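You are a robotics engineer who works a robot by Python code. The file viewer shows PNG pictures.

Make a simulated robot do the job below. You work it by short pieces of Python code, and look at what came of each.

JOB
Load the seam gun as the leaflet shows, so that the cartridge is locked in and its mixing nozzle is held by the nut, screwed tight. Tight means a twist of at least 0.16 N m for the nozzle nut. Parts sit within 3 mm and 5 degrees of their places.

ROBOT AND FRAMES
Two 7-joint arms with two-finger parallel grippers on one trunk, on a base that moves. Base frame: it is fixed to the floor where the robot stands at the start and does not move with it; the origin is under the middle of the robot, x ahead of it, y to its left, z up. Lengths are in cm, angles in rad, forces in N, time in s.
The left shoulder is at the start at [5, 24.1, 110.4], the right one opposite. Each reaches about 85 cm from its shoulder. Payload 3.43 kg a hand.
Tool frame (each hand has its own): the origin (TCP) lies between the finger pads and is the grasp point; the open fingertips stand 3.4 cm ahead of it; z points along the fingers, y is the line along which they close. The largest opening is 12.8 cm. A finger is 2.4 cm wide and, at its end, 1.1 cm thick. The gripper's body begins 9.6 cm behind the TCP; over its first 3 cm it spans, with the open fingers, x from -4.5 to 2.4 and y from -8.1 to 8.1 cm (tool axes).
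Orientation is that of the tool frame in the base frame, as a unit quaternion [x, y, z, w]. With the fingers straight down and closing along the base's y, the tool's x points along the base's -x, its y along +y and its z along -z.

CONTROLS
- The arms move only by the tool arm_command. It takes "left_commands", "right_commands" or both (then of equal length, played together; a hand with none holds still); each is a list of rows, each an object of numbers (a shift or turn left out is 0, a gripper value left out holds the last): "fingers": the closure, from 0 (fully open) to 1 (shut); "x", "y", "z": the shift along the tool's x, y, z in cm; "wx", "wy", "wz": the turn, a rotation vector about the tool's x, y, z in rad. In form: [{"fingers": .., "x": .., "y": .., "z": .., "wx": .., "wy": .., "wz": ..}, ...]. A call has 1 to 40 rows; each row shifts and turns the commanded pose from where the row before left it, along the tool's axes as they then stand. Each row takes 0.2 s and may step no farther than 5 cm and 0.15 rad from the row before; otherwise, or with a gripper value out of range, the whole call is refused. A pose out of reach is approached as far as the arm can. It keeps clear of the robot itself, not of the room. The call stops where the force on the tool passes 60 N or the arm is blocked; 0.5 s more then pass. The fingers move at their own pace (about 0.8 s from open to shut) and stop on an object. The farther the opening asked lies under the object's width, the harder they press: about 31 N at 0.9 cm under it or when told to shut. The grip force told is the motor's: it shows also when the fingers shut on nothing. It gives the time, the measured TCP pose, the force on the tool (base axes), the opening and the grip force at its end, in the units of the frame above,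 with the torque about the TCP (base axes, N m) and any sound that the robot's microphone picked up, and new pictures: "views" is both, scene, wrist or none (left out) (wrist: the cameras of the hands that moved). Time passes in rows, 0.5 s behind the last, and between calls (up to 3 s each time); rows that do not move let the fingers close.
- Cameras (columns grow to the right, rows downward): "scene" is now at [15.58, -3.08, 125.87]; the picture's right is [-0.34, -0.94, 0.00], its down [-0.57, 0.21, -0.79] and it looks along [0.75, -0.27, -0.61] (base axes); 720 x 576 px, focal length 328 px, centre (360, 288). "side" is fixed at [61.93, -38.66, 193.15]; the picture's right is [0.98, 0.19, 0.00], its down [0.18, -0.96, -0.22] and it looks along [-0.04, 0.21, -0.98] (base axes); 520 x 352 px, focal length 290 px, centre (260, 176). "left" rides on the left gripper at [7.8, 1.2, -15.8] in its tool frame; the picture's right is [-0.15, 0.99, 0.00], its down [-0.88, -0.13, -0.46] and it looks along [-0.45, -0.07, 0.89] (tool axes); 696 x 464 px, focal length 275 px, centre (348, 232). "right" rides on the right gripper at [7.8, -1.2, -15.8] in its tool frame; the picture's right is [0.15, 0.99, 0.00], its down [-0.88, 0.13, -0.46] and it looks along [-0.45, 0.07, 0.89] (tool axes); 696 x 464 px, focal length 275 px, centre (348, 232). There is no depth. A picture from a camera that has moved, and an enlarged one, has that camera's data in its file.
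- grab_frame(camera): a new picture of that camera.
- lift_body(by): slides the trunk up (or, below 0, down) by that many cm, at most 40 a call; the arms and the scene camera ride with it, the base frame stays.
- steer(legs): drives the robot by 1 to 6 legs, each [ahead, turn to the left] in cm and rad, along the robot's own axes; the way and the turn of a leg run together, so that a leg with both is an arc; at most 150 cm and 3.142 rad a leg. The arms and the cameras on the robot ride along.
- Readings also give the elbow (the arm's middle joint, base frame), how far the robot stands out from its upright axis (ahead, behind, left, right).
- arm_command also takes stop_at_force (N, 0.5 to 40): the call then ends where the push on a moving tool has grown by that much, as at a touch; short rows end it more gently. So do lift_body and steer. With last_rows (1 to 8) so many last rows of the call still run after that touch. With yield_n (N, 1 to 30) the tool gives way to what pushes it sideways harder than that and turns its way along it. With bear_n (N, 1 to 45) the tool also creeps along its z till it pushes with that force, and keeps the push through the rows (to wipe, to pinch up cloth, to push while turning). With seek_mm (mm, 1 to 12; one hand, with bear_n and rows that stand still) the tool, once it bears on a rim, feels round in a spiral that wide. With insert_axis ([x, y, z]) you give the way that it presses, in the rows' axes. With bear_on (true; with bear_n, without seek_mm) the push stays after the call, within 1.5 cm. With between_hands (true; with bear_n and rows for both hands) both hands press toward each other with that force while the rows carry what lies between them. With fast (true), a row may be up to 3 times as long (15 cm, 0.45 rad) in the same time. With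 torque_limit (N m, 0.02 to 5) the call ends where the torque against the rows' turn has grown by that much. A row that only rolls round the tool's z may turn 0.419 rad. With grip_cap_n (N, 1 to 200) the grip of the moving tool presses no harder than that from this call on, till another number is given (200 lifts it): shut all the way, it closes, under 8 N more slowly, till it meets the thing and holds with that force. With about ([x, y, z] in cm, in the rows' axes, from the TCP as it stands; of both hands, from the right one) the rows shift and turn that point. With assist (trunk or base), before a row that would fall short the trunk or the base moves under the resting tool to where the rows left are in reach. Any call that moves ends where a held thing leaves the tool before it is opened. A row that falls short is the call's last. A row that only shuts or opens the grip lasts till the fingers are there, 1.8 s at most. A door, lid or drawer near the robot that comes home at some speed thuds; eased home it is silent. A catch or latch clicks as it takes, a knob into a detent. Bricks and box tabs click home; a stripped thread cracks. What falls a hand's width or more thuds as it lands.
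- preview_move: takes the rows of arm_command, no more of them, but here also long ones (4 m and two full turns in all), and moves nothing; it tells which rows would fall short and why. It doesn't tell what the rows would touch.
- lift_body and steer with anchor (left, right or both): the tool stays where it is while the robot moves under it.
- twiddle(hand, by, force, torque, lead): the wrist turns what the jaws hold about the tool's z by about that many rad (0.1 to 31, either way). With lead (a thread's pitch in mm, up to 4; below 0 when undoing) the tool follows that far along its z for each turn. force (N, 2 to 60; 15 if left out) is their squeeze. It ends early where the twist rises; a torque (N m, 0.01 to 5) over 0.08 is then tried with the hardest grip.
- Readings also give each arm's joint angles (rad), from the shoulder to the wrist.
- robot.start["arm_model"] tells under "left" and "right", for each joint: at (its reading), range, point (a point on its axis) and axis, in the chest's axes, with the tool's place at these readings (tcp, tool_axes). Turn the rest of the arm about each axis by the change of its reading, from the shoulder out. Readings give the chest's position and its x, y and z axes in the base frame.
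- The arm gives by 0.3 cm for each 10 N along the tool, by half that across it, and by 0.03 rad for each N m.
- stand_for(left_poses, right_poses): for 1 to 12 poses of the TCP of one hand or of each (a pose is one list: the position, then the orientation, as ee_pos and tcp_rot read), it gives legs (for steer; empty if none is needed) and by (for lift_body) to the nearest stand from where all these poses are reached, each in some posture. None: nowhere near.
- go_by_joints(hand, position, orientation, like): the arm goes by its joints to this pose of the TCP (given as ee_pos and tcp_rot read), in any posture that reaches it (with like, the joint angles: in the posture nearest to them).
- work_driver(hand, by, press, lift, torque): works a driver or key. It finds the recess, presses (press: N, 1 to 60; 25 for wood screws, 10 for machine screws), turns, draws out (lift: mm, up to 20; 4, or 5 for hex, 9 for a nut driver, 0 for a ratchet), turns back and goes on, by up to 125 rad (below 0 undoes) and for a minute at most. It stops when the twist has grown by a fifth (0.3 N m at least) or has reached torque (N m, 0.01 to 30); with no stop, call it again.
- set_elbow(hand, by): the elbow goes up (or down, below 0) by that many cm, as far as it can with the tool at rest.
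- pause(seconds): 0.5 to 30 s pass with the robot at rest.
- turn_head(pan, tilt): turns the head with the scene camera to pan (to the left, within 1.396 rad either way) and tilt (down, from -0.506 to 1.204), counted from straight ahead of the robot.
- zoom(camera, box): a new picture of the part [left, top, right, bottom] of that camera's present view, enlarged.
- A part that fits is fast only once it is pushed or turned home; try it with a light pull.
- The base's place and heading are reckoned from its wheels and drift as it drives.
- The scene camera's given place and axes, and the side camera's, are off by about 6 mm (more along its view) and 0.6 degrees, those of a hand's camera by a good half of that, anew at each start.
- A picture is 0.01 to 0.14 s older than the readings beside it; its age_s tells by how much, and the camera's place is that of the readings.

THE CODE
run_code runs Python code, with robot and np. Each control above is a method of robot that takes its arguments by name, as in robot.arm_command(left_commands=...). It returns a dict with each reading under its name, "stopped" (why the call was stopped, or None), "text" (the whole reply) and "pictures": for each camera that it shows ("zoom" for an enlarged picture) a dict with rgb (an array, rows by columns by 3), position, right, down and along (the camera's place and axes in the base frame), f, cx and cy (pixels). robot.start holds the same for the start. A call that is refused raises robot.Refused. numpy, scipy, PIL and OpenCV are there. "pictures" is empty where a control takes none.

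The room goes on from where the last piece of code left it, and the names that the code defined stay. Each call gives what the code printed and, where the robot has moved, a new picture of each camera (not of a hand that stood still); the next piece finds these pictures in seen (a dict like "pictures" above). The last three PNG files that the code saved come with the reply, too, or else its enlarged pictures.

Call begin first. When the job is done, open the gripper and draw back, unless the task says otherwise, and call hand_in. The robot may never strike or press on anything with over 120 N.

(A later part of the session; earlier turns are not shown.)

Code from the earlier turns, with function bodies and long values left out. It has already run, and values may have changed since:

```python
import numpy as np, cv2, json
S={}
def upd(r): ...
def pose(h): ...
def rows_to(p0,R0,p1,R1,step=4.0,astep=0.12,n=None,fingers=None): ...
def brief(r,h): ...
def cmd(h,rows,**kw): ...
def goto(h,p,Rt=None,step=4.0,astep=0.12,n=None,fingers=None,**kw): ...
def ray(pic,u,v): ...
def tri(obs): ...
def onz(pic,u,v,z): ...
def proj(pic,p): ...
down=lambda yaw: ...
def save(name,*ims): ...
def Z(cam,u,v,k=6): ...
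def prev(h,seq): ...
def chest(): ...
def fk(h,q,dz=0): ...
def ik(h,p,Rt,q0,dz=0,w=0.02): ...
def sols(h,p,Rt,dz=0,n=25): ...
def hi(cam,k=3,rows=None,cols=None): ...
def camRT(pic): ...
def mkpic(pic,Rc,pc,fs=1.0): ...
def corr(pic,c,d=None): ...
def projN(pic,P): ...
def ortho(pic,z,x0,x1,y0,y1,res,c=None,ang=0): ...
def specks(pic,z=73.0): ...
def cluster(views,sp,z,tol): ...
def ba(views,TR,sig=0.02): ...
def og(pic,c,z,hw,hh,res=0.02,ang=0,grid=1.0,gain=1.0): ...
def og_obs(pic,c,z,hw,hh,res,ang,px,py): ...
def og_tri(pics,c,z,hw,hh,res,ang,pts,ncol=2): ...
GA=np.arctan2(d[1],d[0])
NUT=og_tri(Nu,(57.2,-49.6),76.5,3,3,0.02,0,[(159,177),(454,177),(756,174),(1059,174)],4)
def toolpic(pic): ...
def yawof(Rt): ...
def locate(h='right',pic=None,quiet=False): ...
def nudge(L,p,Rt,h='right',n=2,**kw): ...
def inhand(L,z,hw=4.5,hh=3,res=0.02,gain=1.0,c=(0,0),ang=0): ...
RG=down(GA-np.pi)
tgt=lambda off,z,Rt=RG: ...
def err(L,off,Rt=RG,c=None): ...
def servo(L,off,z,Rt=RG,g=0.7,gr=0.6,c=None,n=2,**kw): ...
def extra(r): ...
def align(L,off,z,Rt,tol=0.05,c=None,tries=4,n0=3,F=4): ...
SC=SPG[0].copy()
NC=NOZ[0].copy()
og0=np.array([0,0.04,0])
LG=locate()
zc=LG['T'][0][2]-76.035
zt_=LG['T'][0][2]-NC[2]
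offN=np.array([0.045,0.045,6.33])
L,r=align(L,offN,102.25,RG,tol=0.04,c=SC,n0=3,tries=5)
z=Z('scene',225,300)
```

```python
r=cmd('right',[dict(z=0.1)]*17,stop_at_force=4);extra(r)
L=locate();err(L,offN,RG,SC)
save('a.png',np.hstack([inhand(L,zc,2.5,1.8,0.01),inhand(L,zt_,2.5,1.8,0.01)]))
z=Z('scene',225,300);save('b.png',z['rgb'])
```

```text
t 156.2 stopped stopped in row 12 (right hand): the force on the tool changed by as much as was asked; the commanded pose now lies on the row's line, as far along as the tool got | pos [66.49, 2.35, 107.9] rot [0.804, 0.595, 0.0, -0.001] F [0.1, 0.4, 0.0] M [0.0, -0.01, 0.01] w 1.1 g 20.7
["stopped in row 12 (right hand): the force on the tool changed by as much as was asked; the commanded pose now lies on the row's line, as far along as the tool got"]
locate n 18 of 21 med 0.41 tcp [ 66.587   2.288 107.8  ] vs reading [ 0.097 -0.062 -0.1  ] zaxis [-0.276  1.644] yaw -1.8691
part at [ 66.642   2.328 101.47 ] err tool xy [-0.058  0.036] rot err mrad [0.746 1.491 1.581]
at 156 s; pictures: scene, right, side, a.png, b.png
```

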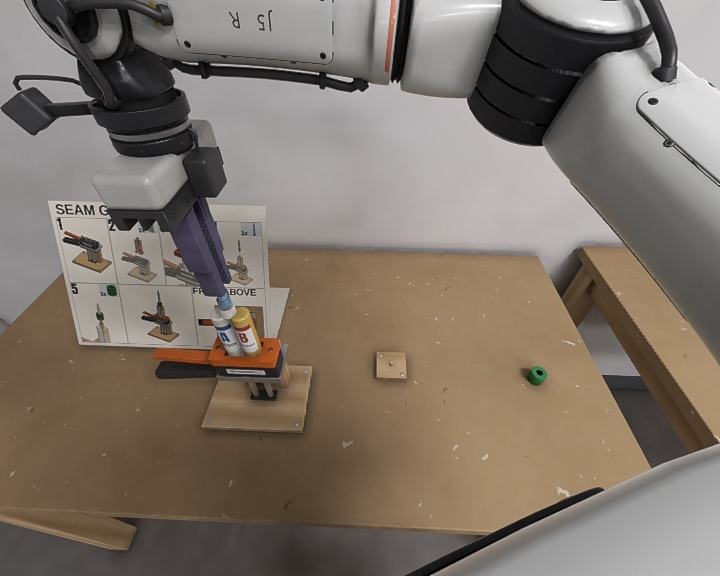

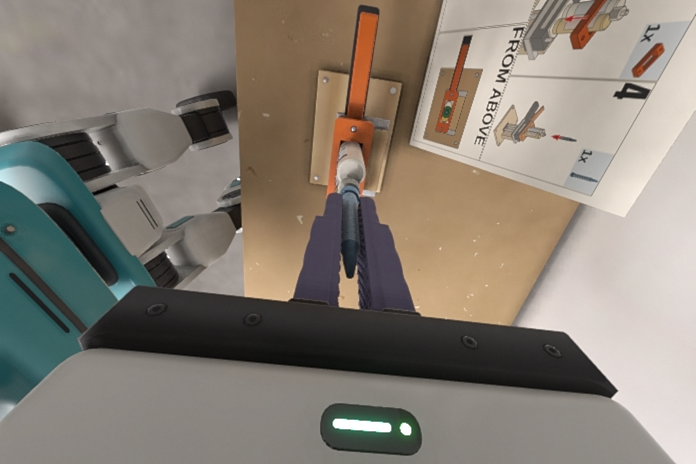

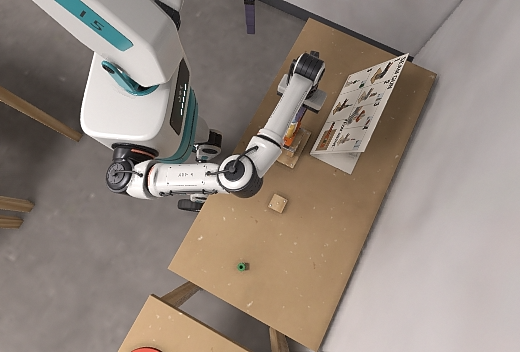

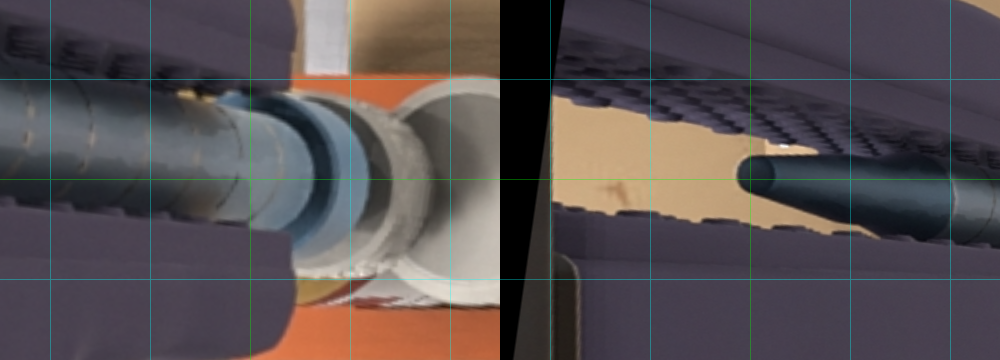

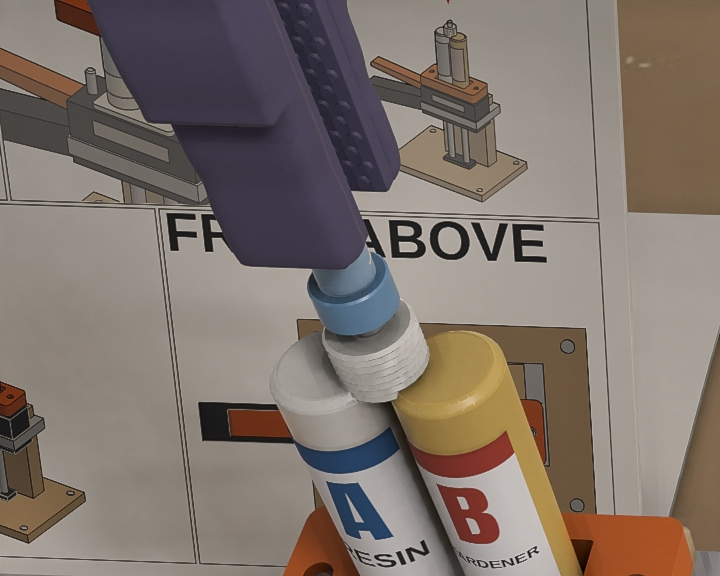

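```python
r=cmd('right',[dict(x=0.05,y=-0.03)])
L=locate();err(L,offN,RG,SC)
r=cmd('right',[dict()]*12,bear_n=10);extra(r)
L=locate();err(L,offN,RG,SC)
save('a.png',np.hstack([inhand(L,zc,2.5,1.8,0.01),inhand(L,zt_,2.5,1.8,0.01)]))
z=Z('scene',225,300);save('b.png',z['rgb'])
```

```text
t 156.4 stopped None | pos [66.5, 2.36, 107.9] rot [0.804, 0.595, 0.0, -0.001] F [-0.2, -1.3, -0.4] M [-0.03, 0.0, -0.03] w 1.1 g 20.3
locate n 19 of 24 med 0.24 tcp [ 66.587   2.286 107.8  ] vs reading [ 0.087 -0.074 -0.1  ] zaxis [-0.301  1.634] yaw -1.869
part at [ 66.642   2.326 101.47 ] err tool xy [-0.06   0.037] rot err mrad [0.766 1.474 1.487]
t 159.0 stopped None | pos [66.55, 2.32, 107.3] rot [0.804, 0.594, 0.003, 0.0] F [0.3, -0.6, 8.9] M [-0.05, 0.03, 0.0] w 1.1 g 21.3
heard snap
['heard: snap']
locate n 19 of 21 med 0.31 tcp [ 66.553   2.288 107.234] vs reading [ 0.003 -0.032 -0.066] zaxis [3.93  2.824] yaw -1.8694
part at [ 66.634   2.336 100.904] err tool xy [-0.052  0.027] rot err mrad [-2.929  3.852  1.957]
at 159 s; pictures: scene, right, side, a.png, b.png
```

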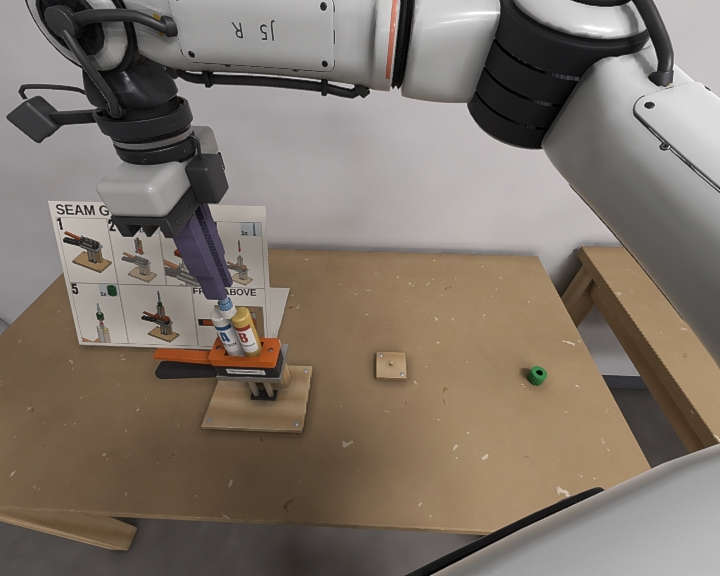

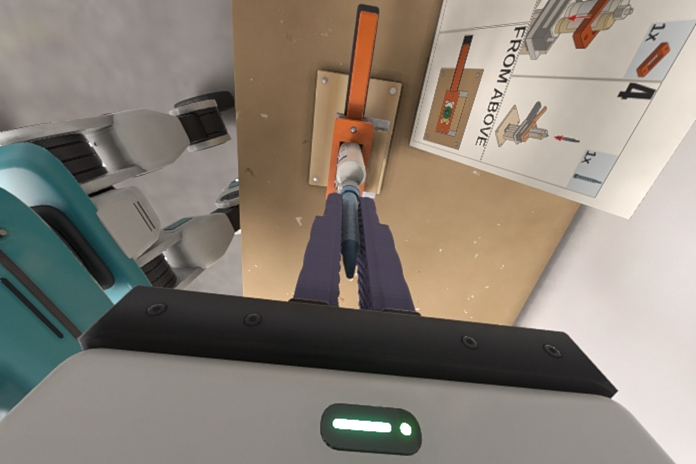

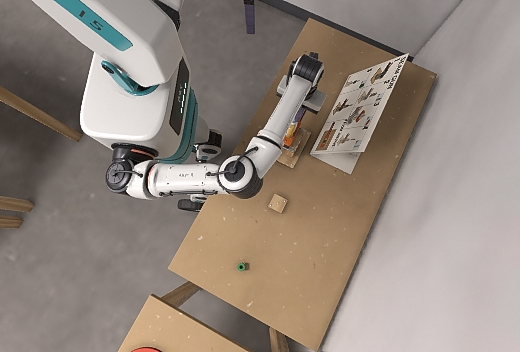

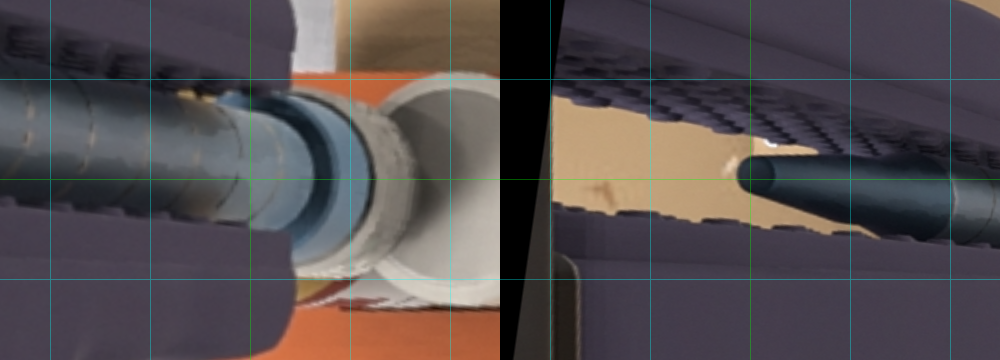

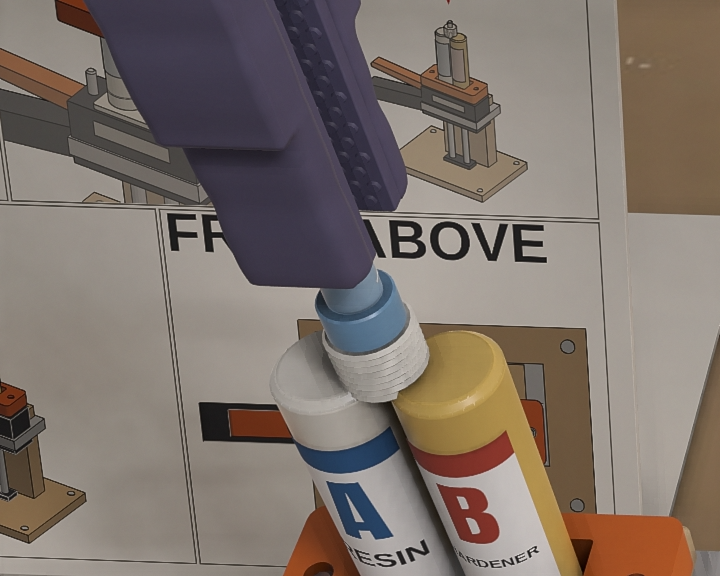

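```python
cmd('right',[dict(fingers=0.55)],grip_cap_n=200)
r=cmd('right',[dict(z=-2.3)]*5+[dict(fingers=0.0)])
print(S['right_joint angles'],S['chest position'])
W=[locate()]
goto('right',[63,-3,118.5],down(-2.6));W.append(locate())
goto('right',[62,-3,118.5],down(-1.1));W.append(locate())
ims=[og(w,SC,112.28,2.5,2,0.0125,ang=GA) for w in W]
ims2=[og(w,SC,101.74,2.5,2,0.0125,ang=GA) for w in W]
save('a.png',np.vstack([np.hstack(ims),np.hstack(ims2)]))
z=Z('scene',218,285,5);save('b.png',z['rgb'])
```

```text
t 160.4 stopped None | pos [66.57, 2.31, 107.31] rot [0.804, 0.594, 0.0, -0.001] F [0.6, -0.1, -0.1] M [-0.03, -0.03, 0.0] w 5.77 g 0.1
t 162.5 stopped None | pos [66.61, 2.29, 118.19] rot [0.804, 0.595, 0.001, 0.0] F [-0.6, -0.2, -0.1] M [0.01, -0.02, 0.01] w 12.8 g 0.1
[2.047, -0.045, -1.557, 0.967, -1.168, 1.824, -0.112] [19.31, -5.9, 119.33]
locate n 26 of 29 med 0.26 tcp [ 66.677   2.414 118.164] vs reading [ 0.067  0.124 -0.026] zaxis [3.084 1.77 ] yaw -1.8672
t 164.3 stopped None | pos [62.94, -3.03, 118.5] rot [0.963, 0.268, 0.003, 0.001] F [-0.4, 0.4, 0.2] M [0.01, -0.01, -0.02] w 12.8 g 0.0
locate n 46 of 53 med 0.37 tcp [ 62.982  -2.998 118.446] vs reading [ 0.042  0.032 -0.054] zaxis [ 6.658 -0.075] yaw -2.5977
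t 167.2 stopped None | pos [62.07, -2.96, 118.47] rot [0.522, 0.853, -0.001, -0.001] F [-0.1, 0.6, -0.1] M [-0.01, -0.02, 0.0] w 12.8 g 0.1
locate n 33 of 40 med 0.48 tcp [ 62.094  -2.942 118.475] vs reading [0.024 0.018 0.005] zaxis [-1.176 -1.172] yaw -1.0979
at 167 s; pictures: scene, right, side, a.png, b.png
```

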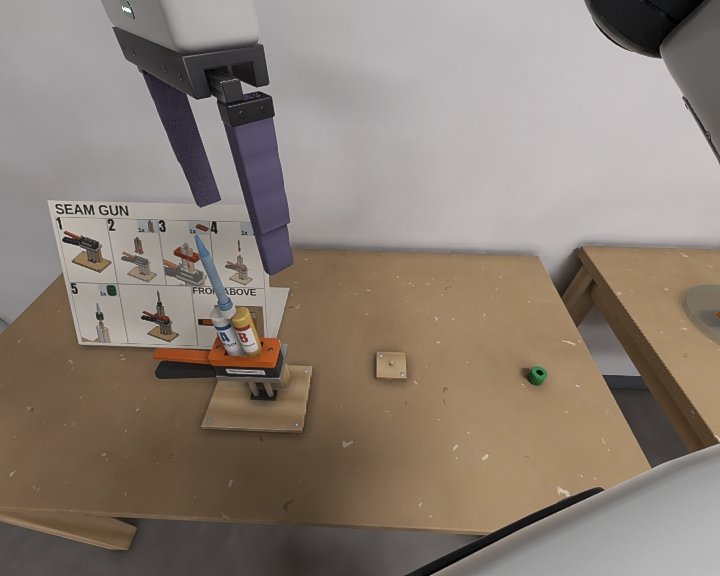

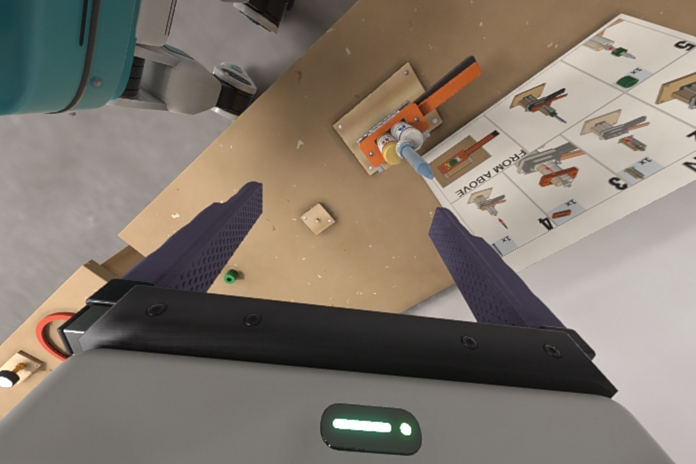

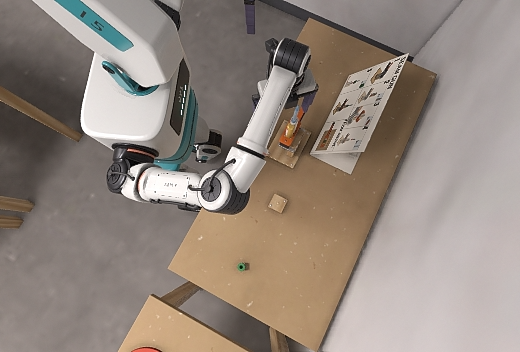

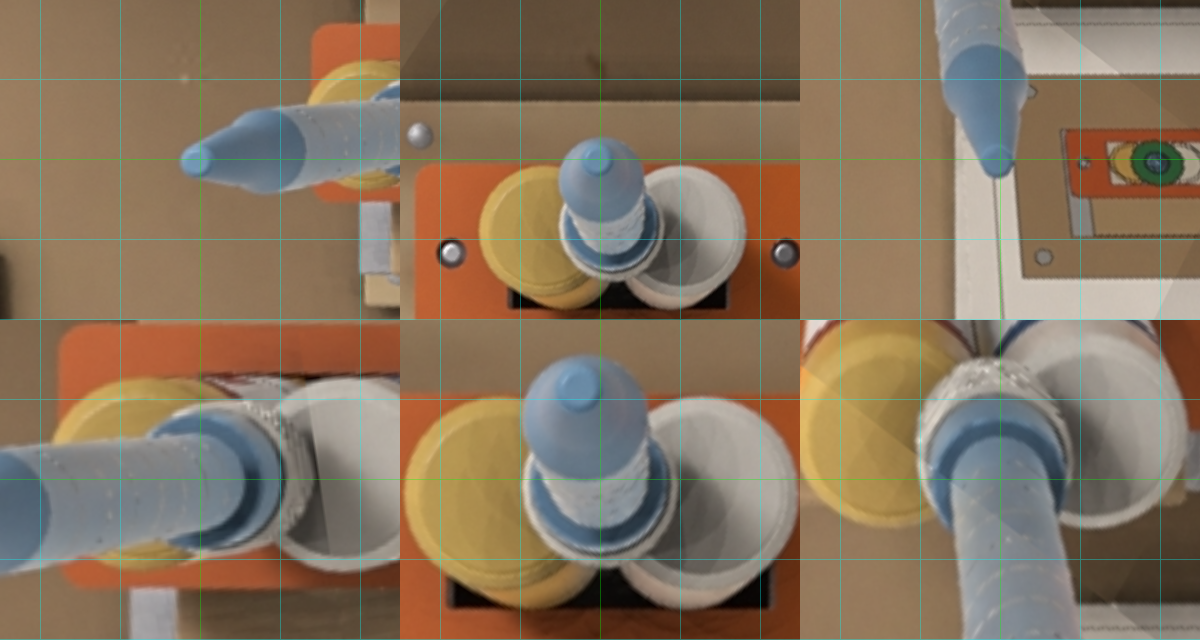

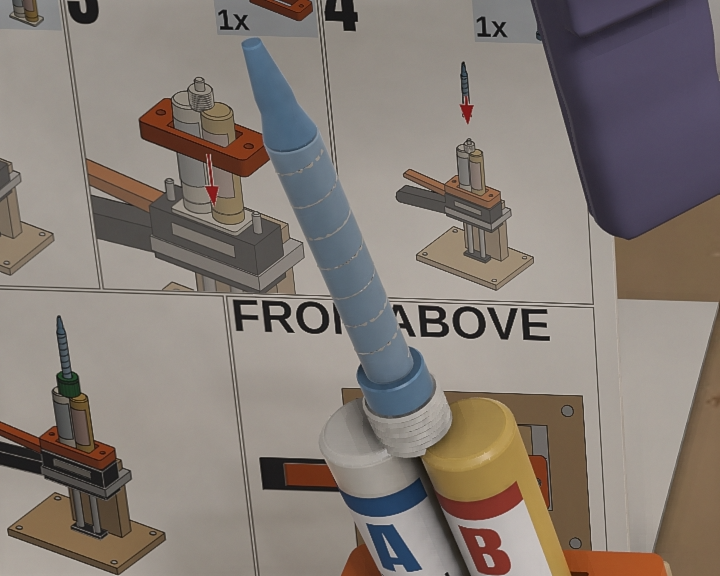

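```python
NT=og_tri(W,SC,112.28,2.5,2,0.0125,GA,[(196,160),(598,159),(997,161)],3);print(NT)
AX=(NT[0]+SC)/2;print(AX)
UC=NUT[0].copy()
goto('right',[64,-28,116],RG)
goto('right',[UC[0],UC[1],96],RG,fingers=0.55)
goto('right',[UC[0],UC[1],83.5],RG)
L=locate();err(L,og0,RG,UC)
save('a.png',og(L,UC,UC[2],3,3,0.01,ang=GA))
```

```text
(array([ 66.621,   2.361, 112.324]), [0.0, 0.01, 0.01])
[ 66.622   2.377 107.086]
t 169.1 stopped None | pos [63.7, -27.99, 116.06] rot [0.805, 0.593, -0.002, -0.001] F [0.0, 0.6, 0.7] M [-0.01, -0.01, 0.02] w 12.8 g 0.1
t 171.2 stopped None | pos [57.79, -50.31, 96.06] rot [0.803, 0.596, -0.001, 0.001] F [-0.2, -0.1, 0.1] M [-0.04, 0.0, -0.02] w 5.73 g 0.0
t 172.6 stopped None | pos [57.45, -50.06, 83.58] rot [0.803, 0.596, -0.002, 0.002] F [-0.4, 0.4, -0.3] M [0.03, 0.0, 0.03] w 5.73 g 0.1
locate n 16 of 17 med 0.36 tcp [ 57.421 -50.108  83.618] vs reading [-0.029 -0.048  0.038] zaxis [ 1.687 -3.14 ] yaw -1.863
part at [ 57.459 -50.119  83.618] err tool xy [-0.023  0.087] rot err mrad [-2.525 -2.515 -4.466]
at 173 s; pictures: scene, right, side, a.png
```

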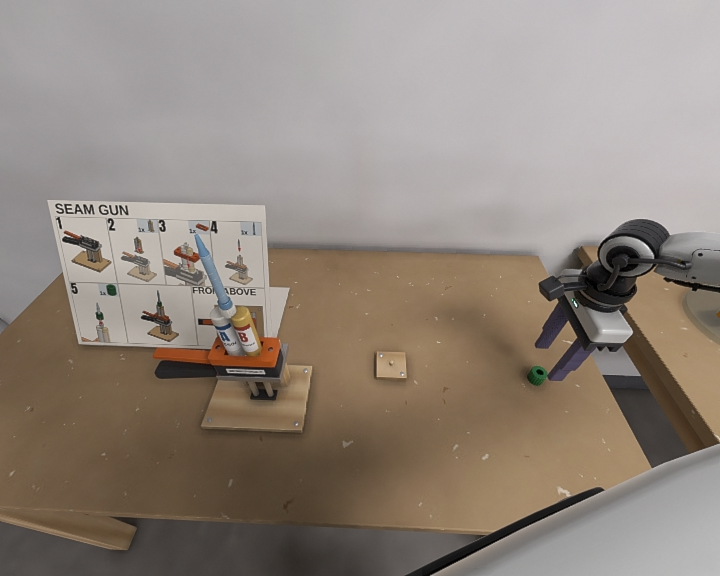

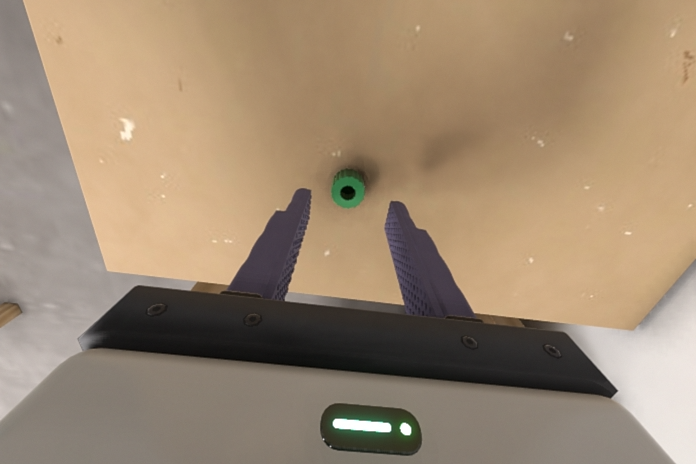

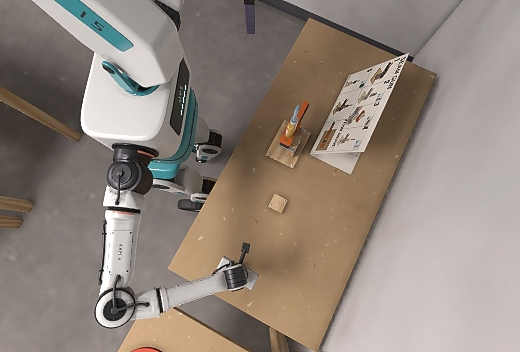

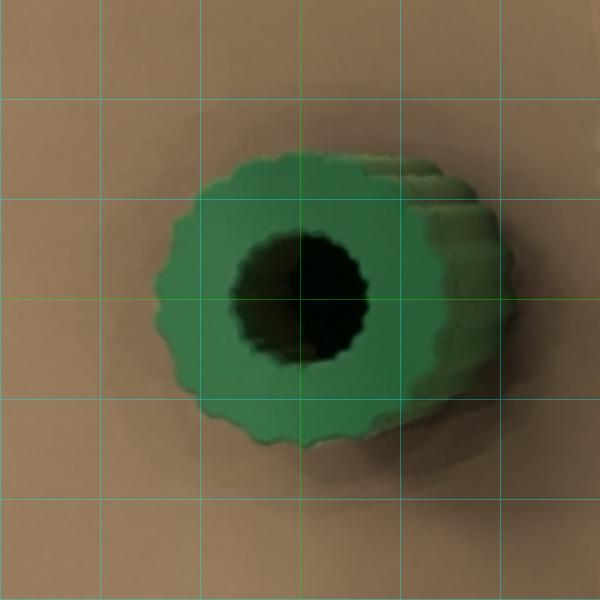

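```python
L,r=align(L,og0,78.15,RG,tol=0.04,c=UC,n0=5,tries=6,F=3)
save('a.png',og(L,UC,UC[2],3.5,3.5,0.012,ang=GA))
z=Z('scene',540,372);save('b.png',z['rgb'])
```

```text
t 175.2 stopped None | pos [57.14, -49.91, 78.11] rot [0.804, 0.594, 0.0, 0.001] F [0.4, 0.4, -0.6] M [0.03, 0.03, 0.0] w 5.73 g 0.0
part at [ 57.195 -49.954  78.124] err tool xy [ 0.058 -0.214] rot err mrad [-1.375 -1.703  3.045]
t 175.6 stopped None | pos [57.41, -49.99, 78.17] rot [0.805, 0.593, -0.001, 0.001] F [0.1, -0.3, -0.4] M [0.02, 0.01, 0.02] w 5.73 g 0.0
part at [ 57.39  -50.027  78.12 ] err tool xy [ 0.046 -0.007] rot err mrad [-2.774 -2.321  3.598]
t 176.0 stopped None | pos [57.33, -49.96, 78.4] rot [0.805, 0.593, 0.0, 0.001] F [0.5, -0.2, 0.2] M [-0.04, 0.01, -0.01] w 5.73 g 0.1
part at [ 57.389 -50.023  78.206] err tool xy [ 0.049 -0.009] rot err mrad [-2.559 -2.232  2.968]
t 176.6 stopped None | pos [57.27, -50.06, 78.17] rot [0.802, 0.598, 0.003, -0.002] F [0.5, -0.4, -1.0] M [0.0, 0.01, 0.01] w 5.73 g 0.0
part at [ 57.398 -50.056  78.129] err tool xy [0.02 0.01] rot err mrad [-2.48   7.254 -6.026]
at 177 s; pictures: scene, right, side, a.png, b.png
```

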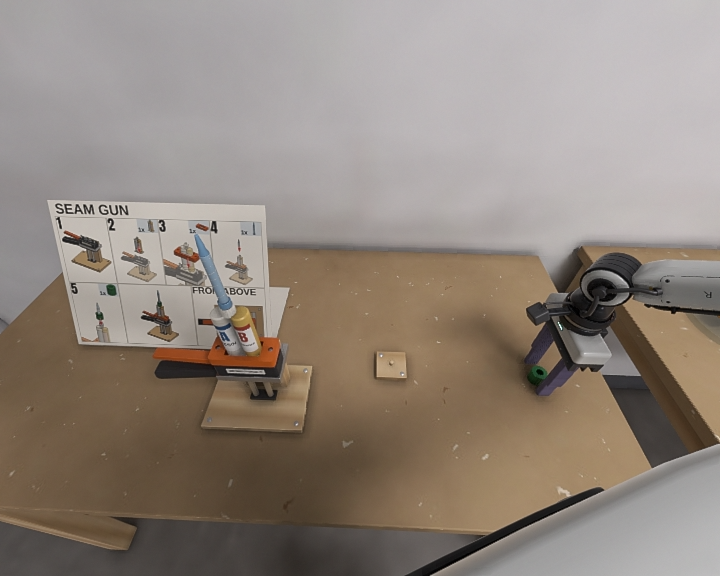

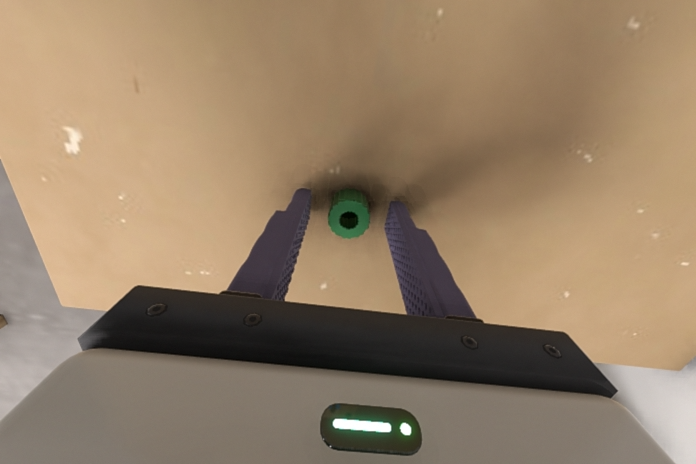

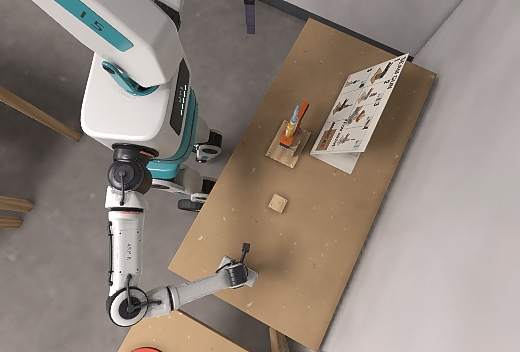

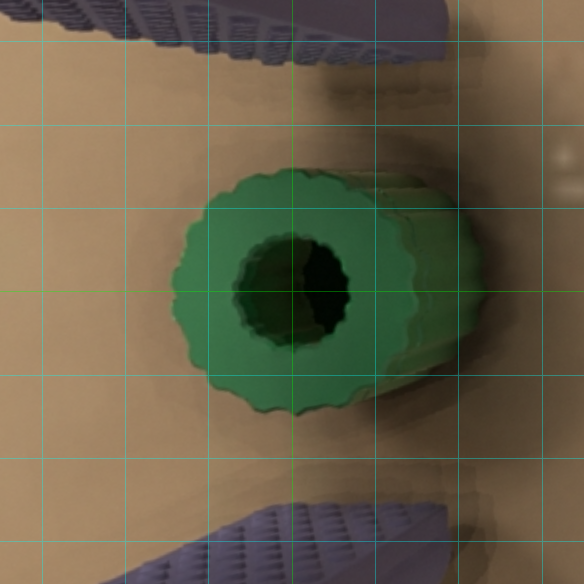

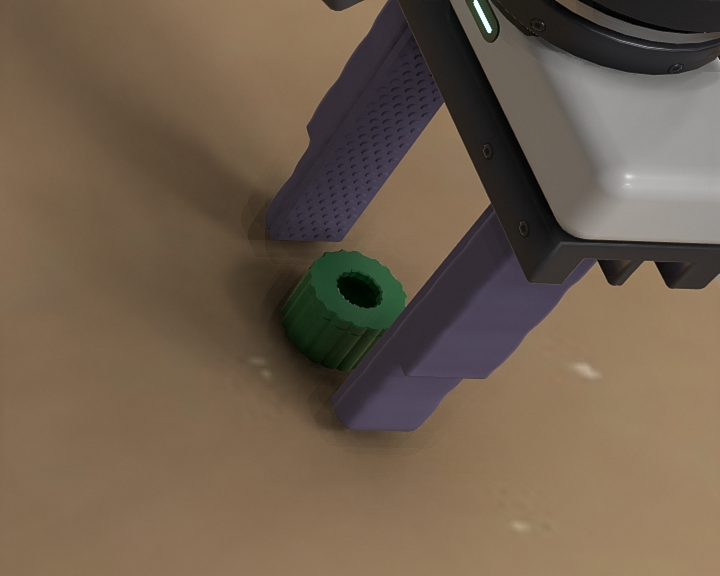

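```python
r=cmd('right',[dict(fingers=1.0)])
LG=locate()
zn=LG['T'][0][2]-UC[2];print(zn)
r=cmd('right',[dict(z=-1.5)]*4+[dict()]*2)
L=locate()
save('a.png',np.hstack([inhand(x,zn,2.5,2.2,0.01,gain=1.3) for x in (LG,L)]))
```

```text
t 177.6 stopped None | pos [57.21, -49.98, 78.15] rot [0.802, 0.598, 0.003, -0.002] F [-0.6, -1.5, 0.5] M [0.01, 0.04, 0.03] w 2.9 g 31.1
locate n 13 of 14 med 0.47 tcp [ 57.272 -50.008  78.113] vs reading [ 0.062 -0.028 -0.037] zaxis [4.439 6.31 ] yaw -1.8609
1.446411722352039
t 179.0 stopped None | pos [57.45, -50.19, 84.25] rot [0.802, 0.598, 0.003, -0.002] F [-0.3, -0.2, 1.0] M [0.0, 0.04, 0.07] w 2.9 g 31.0
locate n 17 of 19 med 0.41 tcp [ 57.479 -50.183  84.163] vs reading [ 0.029  0.007 -0.087] zaxis [4.454 6.47 ] yaw -1.861
at 179 s; pictures: scene, right, side, a.png
```

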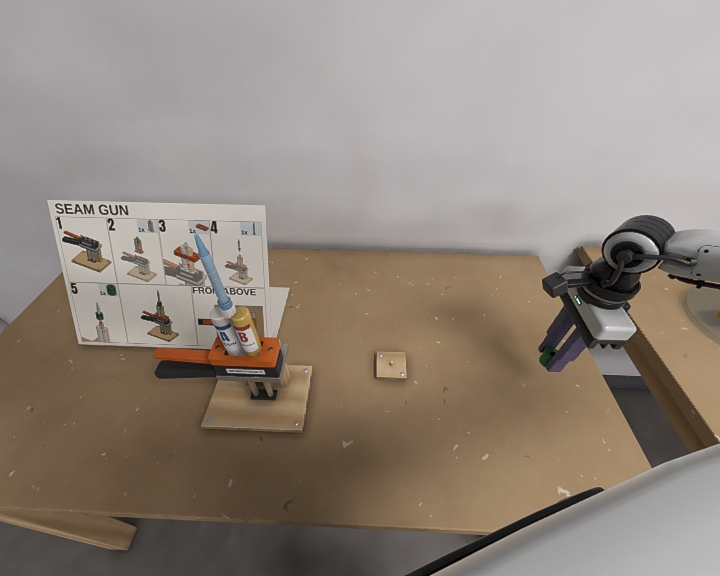

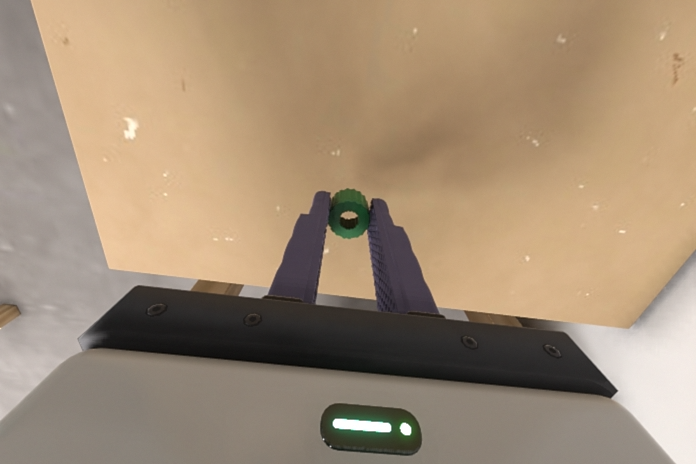

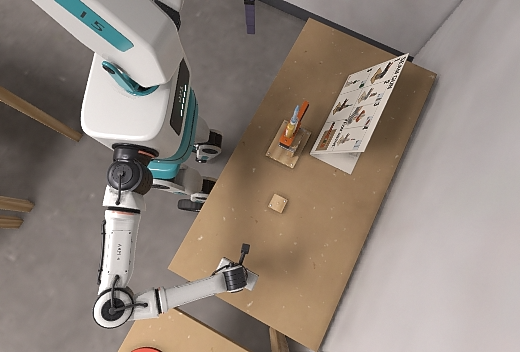

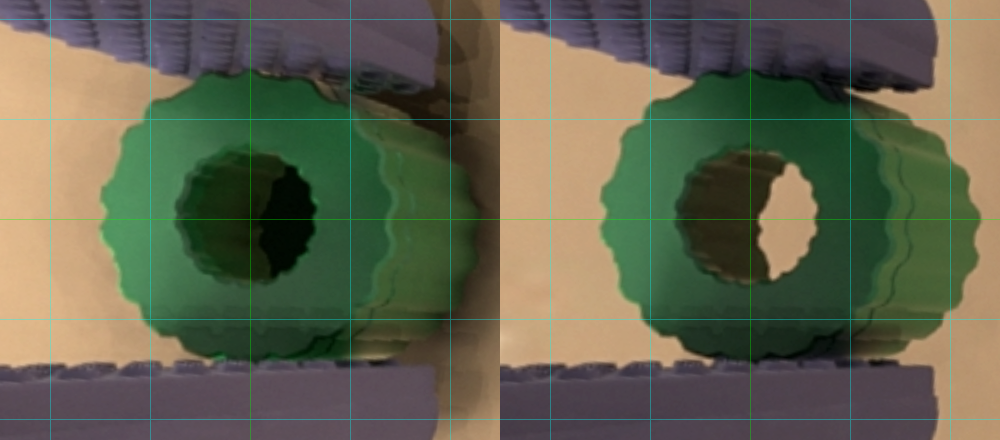

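```python
offU=np.array([-0.045,0.04,4.13])
prev('right',[([62,-40,105],RG),([66,-22,119],RG),([AX[0],AX[1],119],RG)])
goto('right',[62,-40,105],RG,step=3)
goto('right',[66,-22,119],RG,step=3)
print(S['right_joint angles'])
assert S['right_ee_pos'][2]>118.3
goto('right',[AX[0],AX[1],119],RG,step=3)
print(S['right_joint angles'])
L=locate();err(L,offU,RG,AX)
L,r=align(L,offU,112.9,RG,tol=0.08,c=AX,n0=3,tries=4)
save('a.png',inhand(L,zn,2.5,2.2,0.01,gain=1.3))
z=Z('scene',195,225);save('b.png',z['rgb'])
```

```text
every row is in reach
t 181.1 stopped None | pos [62.13, -39.9, 104.87] rot [0.804, 0.594, -0.003, 0.0] F [-0.3, 0.5, 0.2] M [-0.01, -0.03, 0.01] w 2.9 g 31.2
t 183.2 stopped None | pos [66.08, -21.89, 118.97] rot [0.805, 0.594, 0.002, 0.0] F [0.4, -0.1, -0.1] M [0.03, 0.01, 0.0] w 2.9 g 31.3
[2.178, 0.67, -1.681, 1.538, -1.101, 1.848, -0.269]
t 185.4 stopped None | pos [66.48, 2.39, 119.13] rot [0.805, 0.593, 0.0, 0.001] F [-0.2, -0.4, -0.1] M [0.03, -0.03, 0.03] w 2.9 g 31.0
[2.112, -0.068, -1.646, 0.923, -1.07, 1.805, -0.147]
locate n 23 of 28 med 0.39 tcp [ 66.551   2.611 119.024] vs reading [ 0.071  0.221 -0.106] zaxis [ 1.369 -2.063] yaw -1.8705
part at [ 66.582   2.548 114.894] err tool xy [ 0.151 -0.089] rot err mrad [-1.915 -1.57   3.007]
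t 186.5 stopped None | pos [66.52, 2.27, 117.1] rot [0.805, 0.593, 0.0, 0.001] F [0.2, 0.2, -0.1] M [0.01, 0.01, 0.0] w 2.9 g 31.3
part at [ 66.608   2.226 112.963] err tool xy [-0.149  0.031] rot err mrad [-1.049  0.585  3.29 ]
t 187.2 stopped None | pos [66.5, 2.41, 116.94] rot [0.802, 0.598, 0.0, -0.001] F [0.4, 0.4, -0.3] M [-0.04, 0.03, 0.0] w 2.9 g 31.1
part at [ 66.632   2.379 112.823] err tool xy [0.004 0.009] rot err mrad [-1.317  0.663 -5.841]
at 187 s; pictures: scene, right, side, a.png, b.png
```

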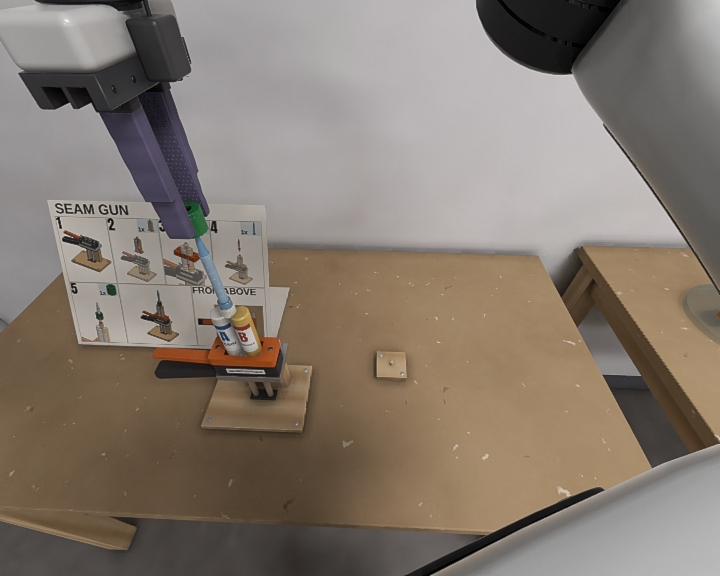

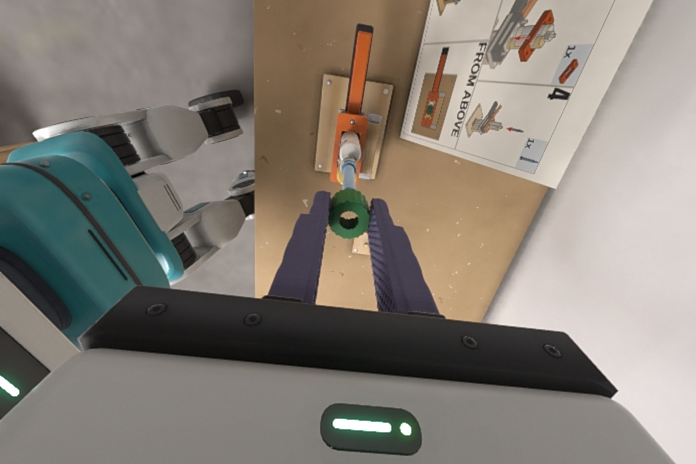

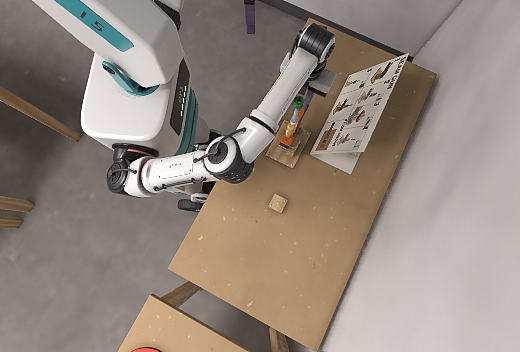

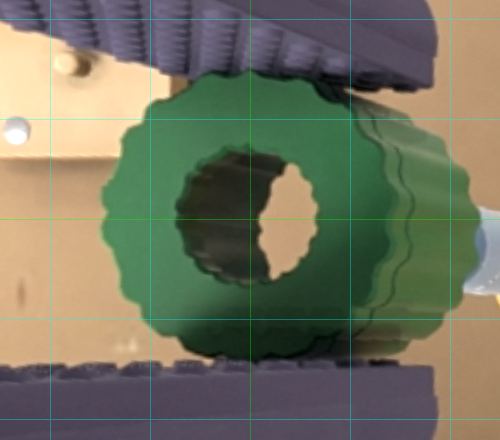

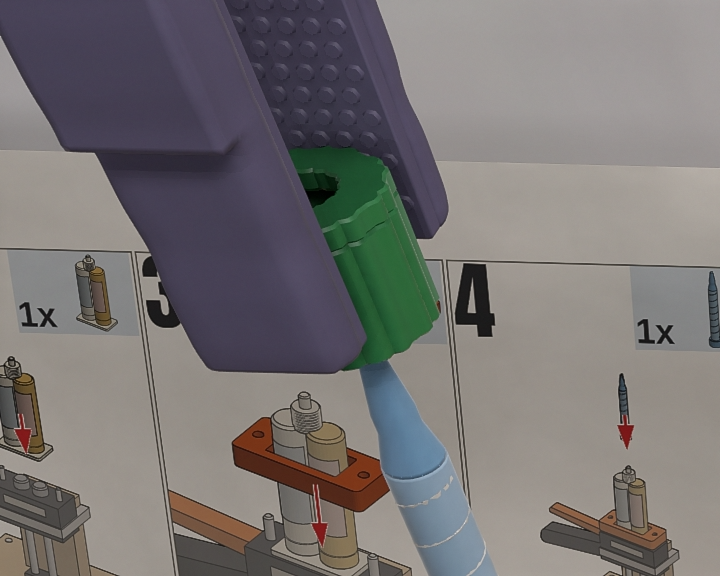

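```python
L,r=align(L,offU,108.8,RG,tol=0.06,c=AX,n0=6,tries=4,F=3)
for z in (107.2,105.6,104.0,102.4):
    if r['stopped']: break
    r=servo(L,offU,z,RG,g=0.6,gr=0.4,c=AX,n=6,stop_at_force=3)
    L=locate(quiet=True);err(L,offU,RG,AX)
save('a.png',inhand(L,zn,2.5,2.2,0.01,gain=1.3))
z=Z('scene',215,285);save('b.png',z['rgb'])
```

```text
t 189.3 stopped None | pos [66.47, 2.32, 112.86] rot [0.803, 0.597, 0.0, 0.0] F [0.3, 0.0, -1.1] M [-0.03, 0.03, 0.01] w 2.9 g 30.9
part at [ 66.621   2.305 108.807] err tool xy [-0.069  0.02 ] rot err mrad [-1.397  1.469 -4.715]
t 190.0 stopped None | pos [66.47, 2.37, 113.0] rot [0.805, 0.593, -0.004, -0.003] F [0.6, 0.6, 0.1] M [-0.01, 0.02, -0.02] w 2.9 g 31.3
part at [ 66.532   2.431 108.79 ] err tool xy [ 0.025 -0.102] rot err mrad [ 8.406 -0.323  3.49 ]
t 190.5 stopped None | pos [66.5, 2.25, 113.11] rot [0.805, 0.593, 0.001, 0.0] F [-1.2, -0.2, 0.0] M [-0.01, 0.02, 0.0] w 2.9 g 31.1
part at [ 66.649   2.304 108.911] err tool xy [-0.062  0.047] rot err mrad [-1.219  1.007  3.486]
t 191.2 stopped None | pos [66.44, 2.37, 112.79] rot [0.804, 0.594, 0.0, 0.001] F [0.4, -0.1, -0.2] M [-0.03, 0.0, 0.01] w 2.9 g 31.2
part at [ 66.545   2.335 108.763] err tool xy [-0.063 -0.061] rot err mrad [-1.003  0.534  3.256]
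t 192.8 stopped None | pos [66.54, 2.37, 111.27] rot [0.802, 0.597, -0.001, 0.0] F [-0.3, -0.3, -1.2] M [0.0, -0.02, 0.0] w 2.9 g 30.8
part at [ 66.677   2.393 107.166] err tool xy [0.031 0.047] rot err mrad [-1.15   0.075 -4.82 ]
t 194.3 stopped None | pos [66.7, 2.49, 109.65] rot [0.802, 0.597, -0.001, 0.0] F [-0.6, 1.3, -0.3] M [0.0, 0.02, 0.0] w 2.9 g 31.0
part at [ 66.715   2.399 105.567] err tool xy [0.048 0.082] rot err mrad [-1.224 -0.512 -4.772]
t 196.0 stopped None | pos [66.76, 2.39, 108.12] rot [0.805, 0.593, -0.001, 0.0] F [0.3, 0.1, 0.6] M [0.01, 0.01, 0.0] w 2.9 g 30.7
part at [ 66.65    2.329 104.028] err tool xy [-0.039  0.04 ] rot err mrad [-1.075 -0.396  3.686]
t 197.5 stopped None | pos [66.46, 2.29, 106.59] rot [0.805, 0.593, 0.0, 0.001] F [0.3, 0.5, 0.4] M [-0.02, 0.02, 0.01] w 2.9 g 31.3
part at [ 66.586   2.273 102.451] err tool xy [-0.11  -0.004] rot err mrad [-1.881 -0.291  3.644]
at 198 s; pictures: scene, right, side, a.png, b.png
```

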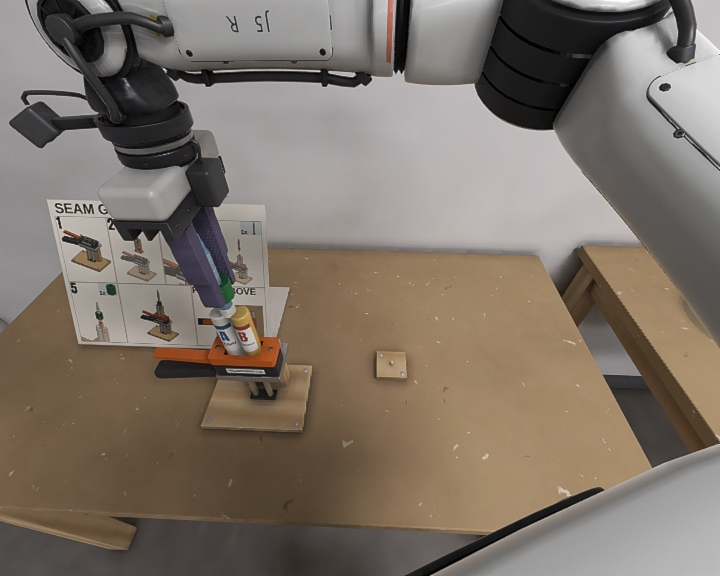

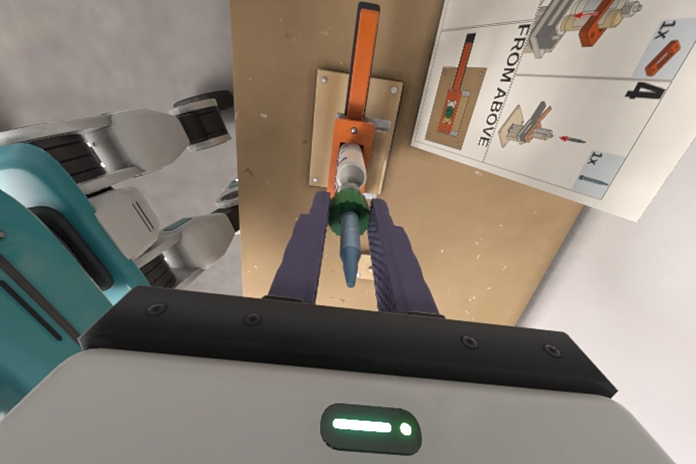

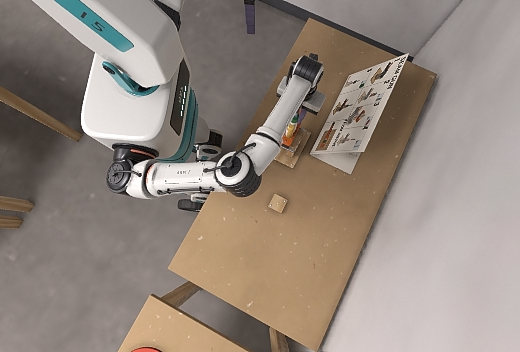

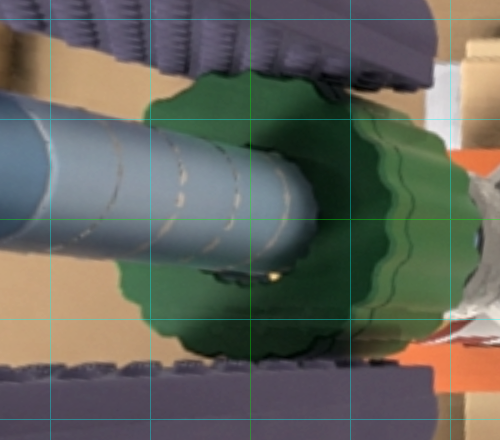

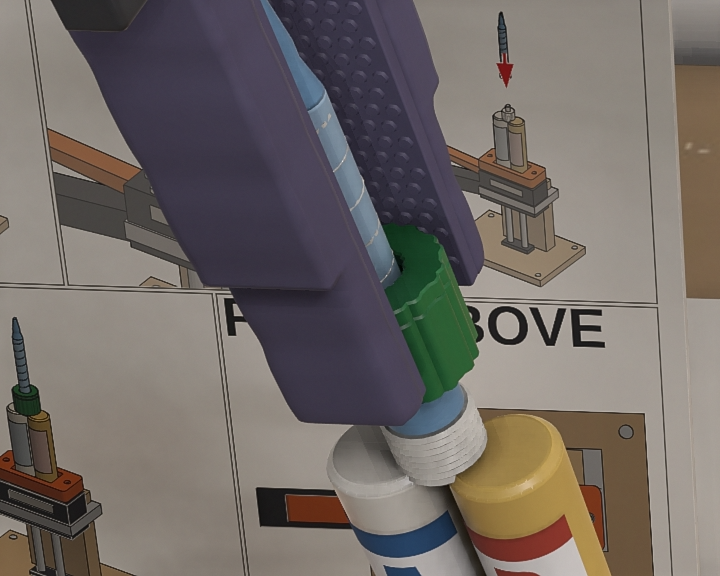

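```python
AX2=AX+RG.apply([0,0.035,0])
L,r=align(L,offU,101.25,RG,tol=0.04,c=AX2,n0=6,tries=5,F=3)
i1=inhand(L,zn,2.5,2.2,0.01,gain=1.3)
if not r['stopped']:
    r=cmd('right',[dict(z=0.08)]*20,stop_at_force=3);extra(r)
    L=locate();err(L,offU,RG,AX2)
save('a.png',i1,inhand(L,zn,2.5,2.2,0.01,gain=1.3))
z=Z('scene',222,300);save('b.png',z['rgb'])
```

```text
t 199.1 stopped None | pos [66.62, 2.51, 105.39] rot [0.805, 0.593, 0.0, 0.001] F [-0.2, 0.2, 0.1] M [-0.01, 0.0, -0.02] w 2.9 g 31.1
part at [ 66.68    2.403 101.231] err tool xy [0.041 0.012] rot err mrad [-1.389 -0.458  3.334]
t 199.6 stopped None | pos [66.53, 2.37, 105.59] rot [0.802, 0.597, 0.0, 0.001] F [0.4, -0.1, 0.1] M [0.0, -0.05, -0.01] w 2.9 g 30.6
part at [ 66.603   2.425 101.304] err tool xy [ 0.04  -0.067] rot err mrad [-1.403 -0.139 -4.625]
t 200.1 stopped None | pos [66.59, 2.32, 105.3] rot [0.802, 0.597, 0.0, 0.001] F [-0.3, 0.0, 0.8] M [-0.04, 0.03, 0.01] w 2.9 g 30.8
part at [ 66.667   2.284 101.241] err tool xy [-0.076  0.035] rot err mrad [-1.47  -0.005 -4.86 ]
t 200.8 stopped None | pos [66.45, 2.39, 105.47] rot [0.804, 0.595, -0.002, -0.001] F [-0.6, -0.3, 0.1] M [0.01, 0.02, 0.01] w 2.9 g 30.7
part at [ 66.594   2.367 101.285] err tool xy [-0.018 -0.059] rot err mrad [3.767 0.2   1.115]
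t 201.5 stopped None | pos [66.64, 2.38, 105.4] rot [0.804, 0.595, -0.002, -0.001] F [0.1, -0.1, -0.9] M [-0.02, -0.02, -0.03] w 2.9 g 31.3
part at [ 66.716   2.381 101.179] err tool xy [0.031 0.053] rot err mrad [ 4.063 -0.127  1.146]
t 204.2 stopped stopped in row 10 (right hand): the force on the tool changed by as much as was asked; the commanded pose now lies on the row's line, as far along as the tool got | pos [66.79, 2.47, 104.68] rot [0.804, 0.594, -0.002, -0.002] F [0.2, -0.1, -0.3] M [0.01, 0.01, -0.02] w 2.9 g 30.7
["stopped in row 10 (right hand): the force on the tool changed by as much as was asked; the commanded pose now lies on the row's line, as far along as the tool got"]
locate n 16 of 20 med 0.34 tcp [ 66.722   2.429 104.654] vs reading [-0.068 -0.041 -0.026] zaxis [-4.185  1.307] yaw -1.8691
part at [ 66.729   2.38  100.524] err tool xy [0.033 0.067] rot err mrad [4.384 0.022 1.627]
at 204 s; pictures: scene, right, side, a.png, b.png
```

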